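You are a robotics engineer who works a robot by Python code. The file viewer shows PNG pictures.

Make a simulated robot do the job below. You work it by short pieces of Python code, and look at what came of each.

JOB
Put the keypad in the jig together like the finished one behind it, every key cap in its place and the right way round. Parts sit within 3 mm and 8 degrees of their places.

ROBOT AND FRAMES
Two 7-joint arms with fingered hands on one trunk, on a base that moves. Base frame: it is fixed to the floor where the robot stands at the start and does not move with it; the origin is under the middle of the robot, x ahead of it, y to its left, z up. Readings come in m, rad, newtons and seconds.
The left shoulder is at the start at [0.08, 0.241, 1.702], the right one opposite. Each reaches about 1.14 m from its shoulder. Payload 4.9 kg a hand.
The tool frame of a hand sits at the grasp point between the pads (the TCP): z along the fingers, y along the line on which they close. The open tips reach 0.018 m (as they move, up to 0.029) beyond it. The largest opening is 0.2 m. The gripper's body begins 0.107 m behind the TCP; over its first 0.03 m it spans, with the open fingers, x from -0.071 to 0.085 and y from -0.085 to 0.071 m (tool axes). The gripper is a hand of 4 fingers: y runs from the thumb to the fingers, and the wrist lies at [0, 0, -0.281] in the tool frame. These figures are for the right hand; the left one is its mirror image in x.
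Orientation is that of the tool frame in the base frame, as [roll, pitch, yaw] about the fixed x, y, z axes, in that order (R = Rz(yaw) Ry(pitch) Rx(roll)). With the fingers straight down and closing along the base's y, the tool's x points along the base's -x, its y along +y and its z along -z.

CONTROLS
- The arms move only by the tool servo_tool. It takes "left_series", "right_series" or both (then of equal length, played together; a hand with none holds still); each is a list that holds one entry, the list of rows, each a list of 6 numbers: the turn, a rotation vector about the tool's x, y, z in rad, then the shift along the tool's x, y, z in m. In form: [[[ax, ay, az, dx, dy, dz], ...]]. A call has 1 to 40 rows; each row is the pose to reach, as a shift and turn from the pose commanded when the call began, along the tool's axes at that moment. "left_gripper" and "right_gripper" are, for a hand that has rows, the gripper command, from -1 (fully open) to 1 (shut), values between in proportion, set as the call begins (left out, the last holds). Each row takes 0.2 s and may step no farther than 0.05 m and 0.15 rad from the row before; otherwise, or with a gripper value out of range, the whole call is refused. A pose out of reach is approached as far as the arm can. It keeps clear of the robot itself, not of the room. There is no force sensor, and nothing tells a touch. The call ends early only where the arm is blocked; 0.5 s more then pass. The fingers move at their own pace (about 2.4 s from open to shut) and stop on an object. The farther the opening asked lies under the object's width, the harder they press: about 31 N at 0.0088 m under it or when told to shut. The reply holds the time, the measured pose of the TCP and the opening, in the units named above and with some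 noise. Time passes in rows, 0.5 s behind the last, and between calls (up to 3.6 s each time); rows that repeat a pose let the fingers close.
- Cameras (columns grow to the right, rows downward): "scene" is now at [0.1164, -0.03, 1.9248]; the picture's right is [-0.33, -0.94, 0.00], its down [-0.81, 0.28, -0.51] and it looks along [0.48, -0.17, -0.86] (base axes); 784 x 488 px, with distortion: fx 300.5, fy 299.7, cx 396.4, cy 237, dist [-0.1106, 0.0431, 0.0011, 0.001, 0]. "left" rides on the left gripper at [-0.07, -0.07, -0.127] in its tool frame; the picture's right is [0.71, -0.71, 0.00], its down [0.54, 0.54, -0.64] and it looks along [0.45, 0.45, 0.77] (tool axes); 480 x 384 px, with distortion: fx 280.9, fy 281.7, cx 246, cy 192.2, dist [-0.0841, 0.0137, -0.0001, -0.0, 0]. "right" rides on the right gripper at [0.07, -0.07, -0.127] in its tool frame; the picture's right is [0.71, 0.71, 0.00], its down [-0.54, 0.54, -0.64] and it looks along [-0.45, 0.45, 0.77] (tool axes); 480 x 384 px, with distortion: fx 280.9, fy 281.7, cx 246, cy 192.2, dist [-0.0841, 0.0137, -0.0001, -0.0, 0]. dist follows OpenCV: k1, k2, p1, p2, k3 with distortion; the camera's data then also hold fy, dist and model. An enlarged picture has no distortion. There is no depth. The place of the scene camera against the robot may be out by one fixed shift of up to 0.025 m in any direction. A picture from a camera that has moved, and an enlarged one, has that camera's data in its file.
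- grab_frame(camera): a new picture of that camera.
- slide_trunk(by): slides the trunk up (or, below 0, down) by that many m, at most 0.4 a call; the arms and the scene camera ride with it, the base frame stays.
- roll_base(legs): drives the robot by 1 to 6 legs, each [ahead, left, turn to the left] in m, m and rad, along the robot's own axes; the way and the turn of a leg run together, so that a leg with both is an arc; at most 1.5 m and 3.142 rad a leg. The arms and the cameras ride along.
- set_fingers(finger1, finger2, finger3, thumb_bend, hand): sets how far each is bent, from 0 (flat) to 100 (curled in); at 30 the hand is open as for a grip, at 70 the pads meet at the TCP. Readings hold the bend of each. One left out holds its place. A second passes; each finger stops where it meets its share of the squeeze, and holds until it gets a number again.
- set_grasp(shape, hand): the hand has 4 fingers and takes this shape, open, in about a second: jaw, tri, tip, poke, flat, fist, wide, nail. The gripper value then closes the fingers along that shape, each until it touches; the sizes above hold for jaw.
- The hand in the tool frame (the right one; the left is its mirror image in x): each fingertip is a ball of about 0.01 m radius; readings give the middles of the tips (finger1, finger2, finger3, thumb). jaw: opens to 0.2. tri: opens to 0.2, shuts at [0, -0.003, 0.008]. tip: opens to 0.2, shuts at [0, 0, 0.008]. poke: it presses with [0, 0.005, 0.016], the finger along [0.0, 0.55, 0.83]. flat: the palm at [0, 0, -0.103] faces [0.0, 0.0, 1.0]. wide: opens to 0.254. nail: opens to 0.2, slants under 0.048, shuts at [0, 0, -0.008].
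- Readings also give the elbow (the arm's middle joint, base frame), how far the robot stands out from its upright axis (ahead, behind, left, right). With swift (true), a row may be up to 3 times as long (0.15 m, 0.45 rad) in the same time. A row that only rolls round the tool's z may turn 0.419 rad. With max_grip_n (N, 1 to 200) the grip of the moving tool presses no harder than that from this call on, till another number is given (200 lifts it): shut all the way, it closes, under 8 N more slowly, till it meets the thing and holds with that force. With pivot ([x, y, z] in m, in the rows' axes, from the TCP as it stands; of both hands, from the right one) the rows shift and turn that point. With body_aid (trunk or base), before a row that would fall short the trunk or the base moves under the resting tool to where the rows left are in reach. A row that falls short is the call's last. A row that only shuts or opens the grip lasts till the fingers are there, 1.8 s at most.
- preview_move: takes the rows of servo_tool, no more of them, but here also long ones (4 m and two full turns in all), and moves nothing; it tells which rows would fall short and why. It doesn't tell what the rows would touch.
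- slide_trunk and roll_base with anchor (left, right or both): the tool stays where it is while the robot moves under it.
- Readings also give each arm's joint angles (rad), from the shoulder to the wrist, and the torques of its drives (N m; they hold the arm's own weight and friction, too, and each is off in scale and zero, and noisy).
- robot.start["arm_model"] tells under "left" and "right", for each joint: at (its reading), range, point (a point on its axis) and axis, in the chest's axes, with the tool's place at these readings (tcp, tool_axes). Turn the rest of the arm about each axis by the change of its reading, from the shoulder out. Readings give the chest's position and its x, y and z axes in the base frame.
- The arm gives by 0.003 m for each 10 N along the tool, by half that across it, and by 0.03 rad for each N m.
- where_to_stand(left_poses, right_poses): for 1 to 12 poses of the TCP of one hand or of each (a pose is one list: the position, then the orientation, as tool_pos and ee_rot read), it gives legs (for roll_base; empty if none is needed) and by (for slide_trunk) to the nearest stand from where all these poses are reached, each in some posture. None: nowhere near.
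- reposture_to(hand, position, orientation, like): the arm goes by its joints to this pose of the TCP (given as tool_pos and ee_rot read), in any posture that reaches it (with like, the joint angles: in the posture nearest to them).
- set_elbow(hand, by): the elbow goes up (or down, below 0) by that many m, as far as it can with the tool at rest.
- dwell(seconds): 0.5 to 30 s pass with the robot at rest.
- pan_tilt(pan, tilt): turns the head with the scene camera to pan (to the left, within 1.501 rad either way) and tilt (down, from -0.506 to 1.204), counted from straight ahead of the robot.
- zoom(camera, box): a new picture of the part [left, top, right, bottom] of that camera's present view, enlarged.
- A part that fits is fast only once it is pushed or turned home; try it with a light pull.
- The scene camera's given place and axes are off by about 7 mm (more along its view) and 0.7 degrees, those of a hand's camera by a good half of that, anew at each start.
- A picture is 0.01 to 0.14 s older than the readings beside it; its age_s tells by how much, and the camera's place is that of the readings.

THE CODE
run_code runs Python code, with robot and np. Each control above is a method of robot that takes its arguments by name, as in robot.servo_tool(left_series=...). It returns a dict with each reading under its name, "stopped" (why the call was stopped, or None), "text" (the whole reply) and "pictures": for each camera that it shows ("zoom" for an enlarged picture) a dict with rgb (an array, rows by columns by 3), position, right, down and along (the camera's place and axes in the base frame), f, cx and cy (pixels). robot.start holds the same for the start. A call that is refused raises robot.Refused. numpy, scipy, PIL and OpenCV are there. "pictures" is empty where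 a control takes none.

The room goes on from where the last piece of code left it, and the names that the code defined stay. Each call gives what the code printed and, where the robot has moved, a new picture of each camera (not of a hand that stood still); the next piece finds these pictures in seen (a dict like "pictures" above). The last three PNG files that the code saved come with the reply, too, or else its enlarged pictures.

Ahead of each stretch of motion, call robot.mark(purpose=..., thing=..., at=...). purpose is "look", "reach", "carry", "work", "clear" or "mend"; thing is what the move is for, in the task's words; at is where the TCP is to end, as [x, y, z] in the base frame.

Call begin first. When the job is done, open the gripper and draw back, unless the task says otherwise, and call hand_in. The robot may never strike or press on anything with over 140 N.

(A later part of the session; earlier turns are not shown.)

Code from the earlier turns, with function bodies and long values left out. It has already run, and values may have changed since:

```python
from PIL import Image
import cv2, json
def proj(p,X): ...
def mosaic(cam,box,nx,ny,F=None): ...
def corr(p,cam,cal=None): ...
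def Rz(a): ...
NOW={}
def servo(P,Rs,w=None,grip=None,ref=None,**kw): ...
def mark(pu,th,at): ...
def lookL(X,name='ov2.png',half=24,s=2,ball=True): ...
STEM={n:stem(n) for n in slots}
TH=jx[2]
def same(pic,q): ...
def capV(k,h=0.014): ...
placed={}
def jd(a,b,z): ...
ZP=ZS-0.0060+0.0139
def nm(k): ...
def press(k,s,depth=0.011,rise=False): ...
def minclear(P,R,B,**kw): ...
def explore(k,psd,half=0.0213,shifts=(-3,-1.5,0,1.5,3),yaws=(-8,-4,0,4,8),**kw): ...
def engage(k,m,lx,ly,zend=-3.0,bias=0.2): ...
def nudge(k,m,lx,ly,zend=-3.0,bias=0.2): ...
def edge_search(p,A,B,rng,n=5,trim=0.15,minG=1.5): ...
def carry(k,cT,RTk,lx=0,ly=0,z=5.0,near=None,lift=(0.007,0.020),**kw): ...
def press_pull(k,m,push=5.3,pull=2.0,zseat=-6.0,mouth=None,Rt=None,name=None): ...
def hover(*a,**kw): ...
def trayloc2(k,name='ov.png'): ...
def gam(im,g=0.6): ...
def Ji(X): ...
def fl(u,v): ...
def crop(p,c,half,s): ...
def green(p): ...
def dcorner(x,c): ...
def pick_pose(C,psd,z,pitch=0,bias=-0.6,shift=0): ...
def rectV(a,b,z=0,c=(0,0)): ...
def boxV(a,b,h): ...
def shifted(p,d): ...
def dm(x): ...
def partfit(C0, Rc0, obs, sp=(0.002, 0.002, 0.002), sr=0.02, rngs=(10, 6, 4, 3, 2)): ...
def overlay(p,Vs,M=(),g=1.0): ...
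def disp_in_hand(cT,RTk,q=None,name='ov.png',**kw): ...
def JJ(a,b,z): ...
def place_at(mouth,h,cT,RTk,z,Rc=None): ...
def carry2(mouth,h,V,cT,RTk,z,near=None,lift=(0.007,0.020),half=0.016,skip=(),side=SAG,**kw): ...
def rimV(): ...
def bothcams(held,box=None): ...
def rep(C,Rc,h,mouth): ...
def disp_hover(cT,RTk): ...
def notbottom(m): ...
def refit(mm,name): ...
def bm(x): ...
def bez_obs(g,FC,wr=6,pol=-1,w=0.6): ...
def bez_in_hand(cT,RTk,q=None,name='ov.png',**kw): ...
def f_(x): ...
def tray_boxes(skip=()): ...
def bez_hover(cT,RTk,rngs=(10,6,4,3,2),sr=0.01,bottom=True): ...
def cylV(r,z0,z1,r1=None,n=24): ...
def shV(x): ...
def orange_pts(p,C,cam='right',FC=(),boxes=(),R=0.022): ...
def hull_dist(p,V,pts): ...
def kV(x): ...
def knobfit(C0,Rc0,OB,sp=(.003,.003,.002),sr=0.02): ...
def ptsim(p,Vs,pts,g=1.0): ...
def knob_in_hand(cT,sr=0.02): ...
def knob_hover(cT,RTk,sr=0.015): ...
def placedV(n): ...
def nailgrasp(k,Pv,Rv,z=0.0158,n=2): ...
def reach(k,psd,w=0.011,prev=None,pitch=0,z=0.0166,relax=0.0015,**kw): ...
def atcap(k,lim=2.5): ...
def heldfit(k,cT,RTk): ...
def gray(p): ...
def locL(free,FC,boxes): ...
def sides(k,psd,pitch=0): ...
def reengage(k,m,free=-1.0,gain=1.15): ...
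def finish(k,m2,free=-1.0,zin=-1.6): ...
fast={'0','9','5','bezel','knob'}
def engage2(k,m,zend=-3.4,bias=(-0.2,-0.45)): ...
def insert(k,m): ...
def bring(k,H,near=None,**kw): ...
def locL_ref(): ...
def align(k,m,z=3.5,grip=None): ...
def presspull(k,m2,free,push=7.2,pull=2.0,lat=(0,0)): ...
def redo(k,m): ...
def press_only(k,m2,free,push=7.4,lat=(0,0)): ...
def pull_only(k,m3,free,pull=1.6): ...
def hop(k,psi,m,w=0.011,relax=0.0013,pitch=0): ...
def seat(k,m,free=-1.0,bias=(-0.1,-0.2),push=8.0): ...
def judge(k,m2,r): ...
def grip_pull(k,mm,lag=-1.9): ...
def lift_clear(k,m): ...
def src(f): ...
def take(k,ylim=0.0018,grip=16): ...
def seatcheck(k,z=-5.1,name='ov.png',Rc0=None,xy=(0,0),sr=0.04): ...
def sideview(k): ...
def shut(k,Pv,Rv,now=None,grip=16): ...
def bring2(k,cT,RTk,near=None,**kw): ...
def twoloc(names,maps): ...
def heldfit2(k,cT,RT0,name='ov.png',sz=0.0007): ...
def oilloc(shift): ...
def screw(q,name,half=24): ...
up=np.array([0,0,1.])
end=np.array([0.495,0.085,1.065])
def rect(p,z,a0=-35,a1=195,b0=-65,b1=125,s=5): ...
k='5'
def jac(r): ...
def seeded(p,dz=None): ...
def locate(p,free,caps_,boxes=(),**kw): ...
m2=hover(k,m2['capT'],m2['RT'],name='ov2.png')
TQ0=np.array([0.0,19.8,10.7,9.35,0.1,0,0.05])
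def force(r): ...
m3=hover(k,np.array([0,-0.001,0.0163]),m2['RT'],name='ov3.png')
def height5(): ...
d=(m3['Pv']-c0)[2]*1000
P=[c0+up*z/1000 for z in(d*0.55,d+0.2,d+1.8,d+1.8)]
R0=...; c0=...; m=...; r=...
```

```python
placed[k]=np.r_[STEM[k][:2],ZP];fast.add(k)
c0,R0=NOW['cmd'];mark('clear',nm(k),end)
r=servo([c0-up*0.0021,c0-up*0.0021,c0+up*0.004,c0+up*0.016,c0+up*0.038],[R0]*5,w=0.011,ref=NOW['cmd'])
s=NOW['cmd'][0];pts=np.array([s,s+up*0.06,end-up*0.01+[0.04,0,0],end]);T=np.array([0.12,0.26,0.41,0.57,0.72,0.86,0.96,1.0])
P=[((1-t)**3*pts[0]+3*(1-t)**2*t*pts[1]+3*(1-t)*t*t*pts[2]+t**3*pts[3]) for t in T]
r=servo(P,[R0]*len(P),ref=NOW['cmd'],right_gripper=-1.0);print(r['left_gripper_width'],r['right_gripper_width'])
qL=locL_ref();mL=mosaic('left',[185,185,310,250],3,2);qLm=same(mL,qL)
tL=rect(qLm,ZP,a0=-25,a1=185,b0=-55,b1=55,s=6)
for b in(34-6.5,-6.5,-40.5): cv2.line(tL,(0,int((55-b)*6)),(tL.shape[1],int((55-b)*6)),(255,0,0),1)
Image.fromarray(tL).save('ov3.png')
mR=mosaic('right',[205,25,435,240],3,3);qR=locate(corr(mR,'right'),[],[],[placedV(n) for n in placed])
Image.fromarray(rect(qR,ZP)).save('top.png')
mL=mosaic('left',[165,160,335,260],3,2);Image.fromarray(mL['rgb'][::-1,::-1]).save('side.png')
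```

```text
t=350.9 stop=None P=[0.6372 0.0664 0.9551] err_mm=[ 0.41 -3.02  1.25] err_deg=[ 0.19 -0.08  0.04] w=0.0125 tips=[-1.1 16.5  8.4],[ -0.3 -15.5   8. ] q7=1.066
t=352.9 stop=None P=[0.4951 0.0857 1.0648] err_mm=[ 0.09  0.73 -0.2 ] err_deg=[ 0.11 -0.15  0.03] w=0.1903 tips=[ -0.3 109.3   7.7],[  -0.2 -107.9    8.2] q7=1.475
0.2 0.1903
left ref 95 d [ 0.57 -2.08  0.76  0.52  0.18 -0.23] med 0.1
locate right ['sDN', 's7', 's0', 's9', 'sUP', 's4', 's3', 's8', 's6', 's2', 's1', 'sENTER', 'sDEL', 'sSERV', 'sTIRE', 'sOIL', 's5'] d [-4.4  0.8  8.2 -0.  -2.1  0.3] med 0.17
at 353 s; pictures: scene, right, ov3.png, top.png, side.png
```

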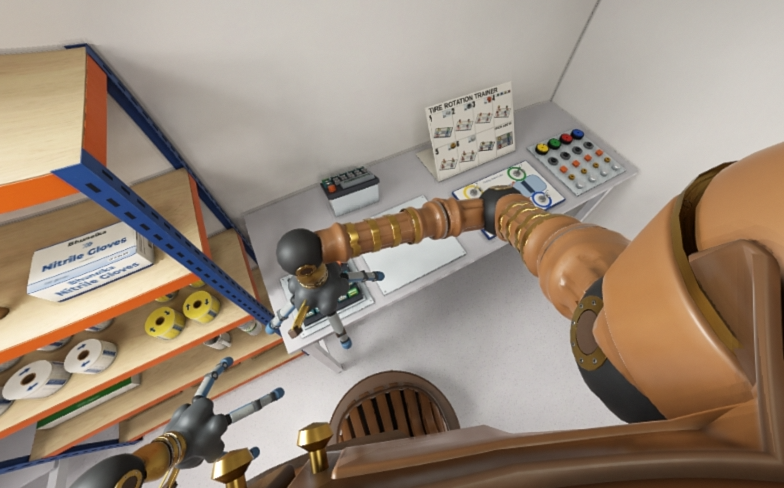

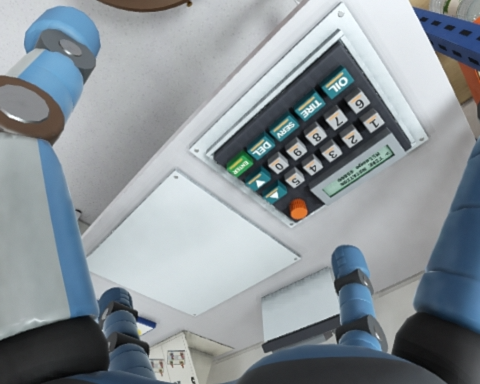

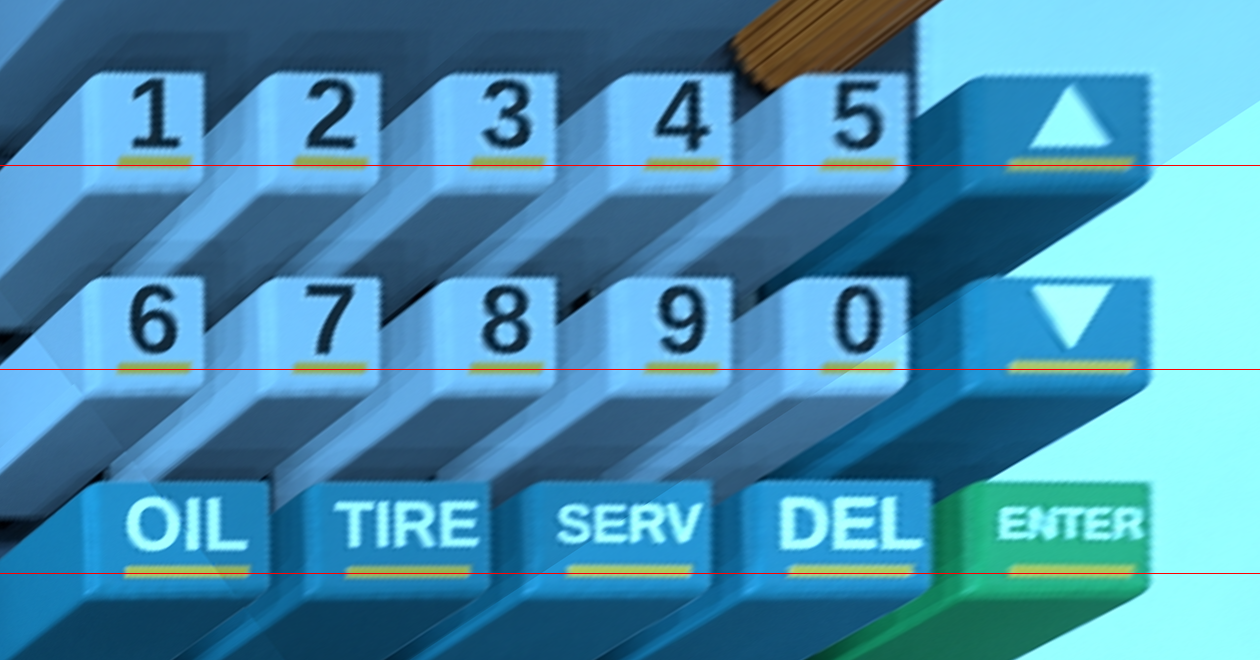

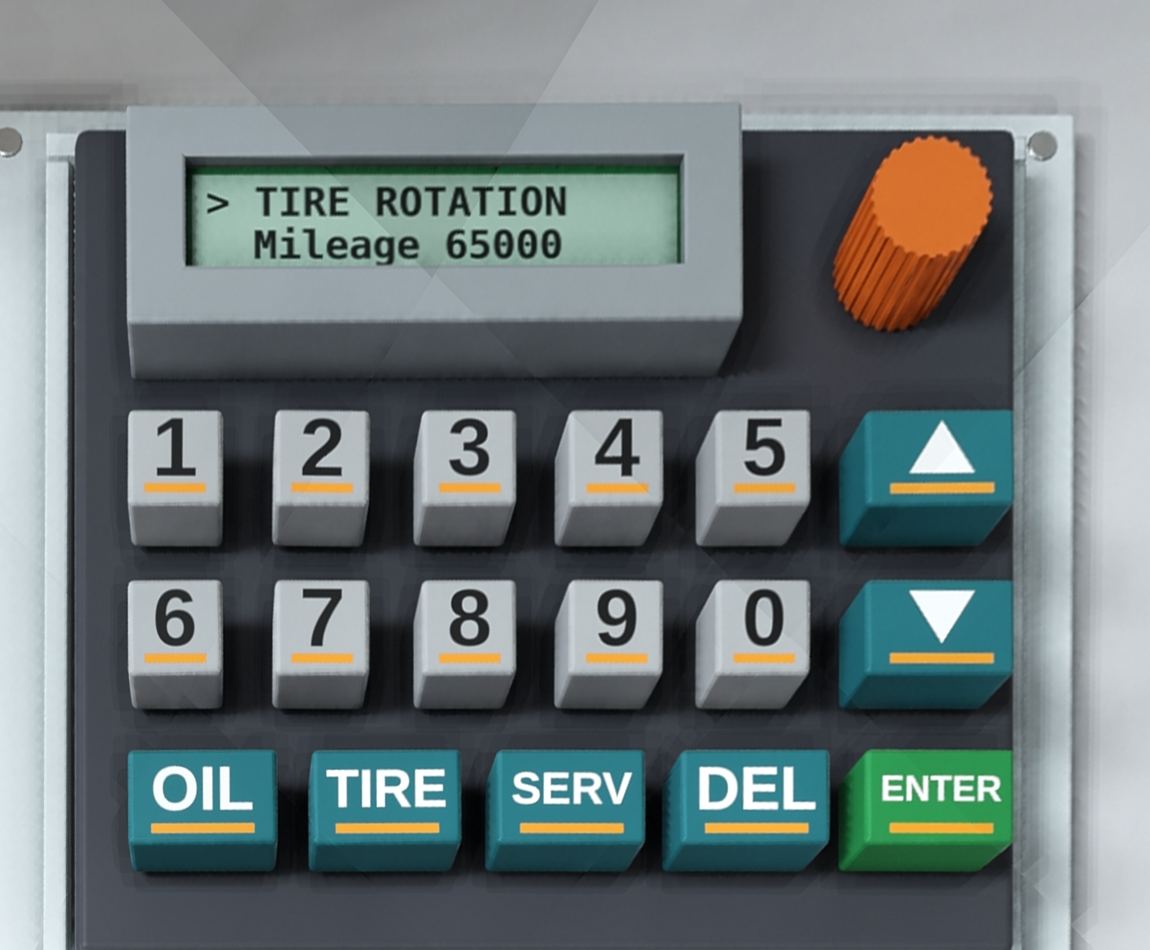

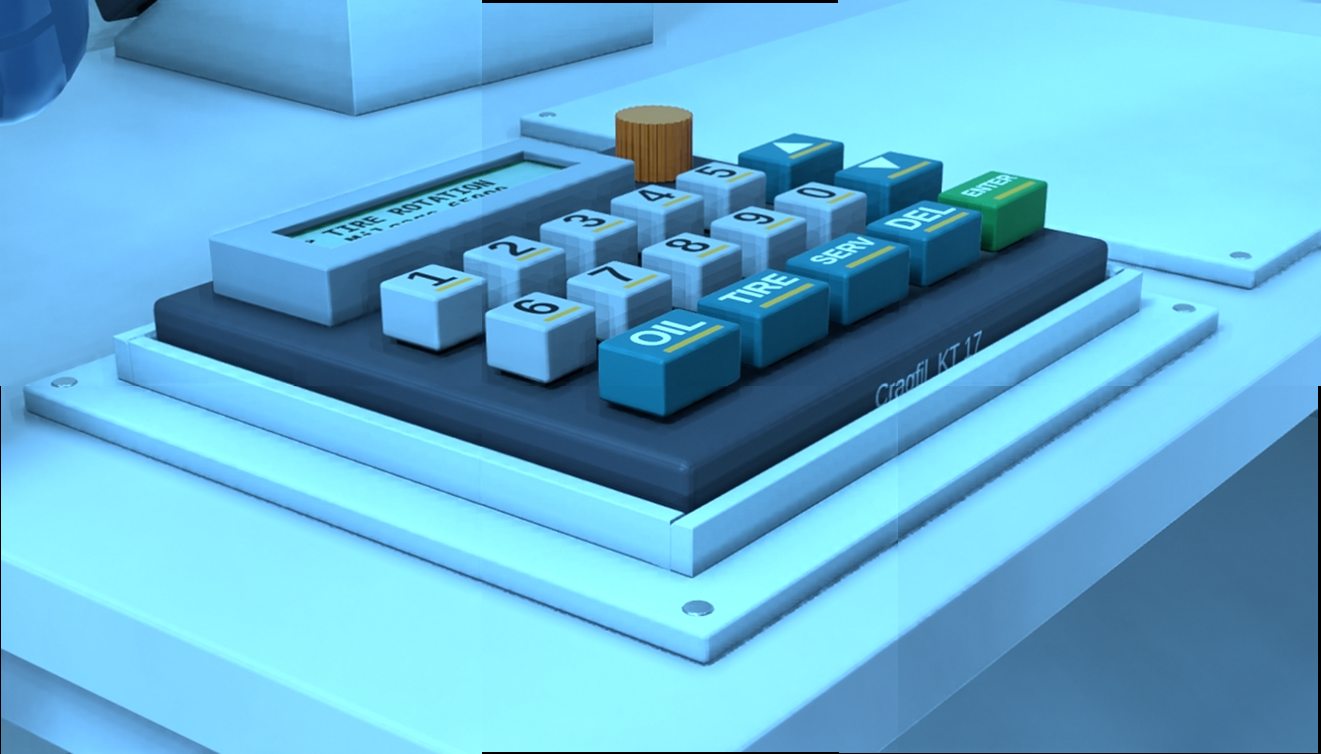

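Request:
hand_in()

```text
Handed in.
```

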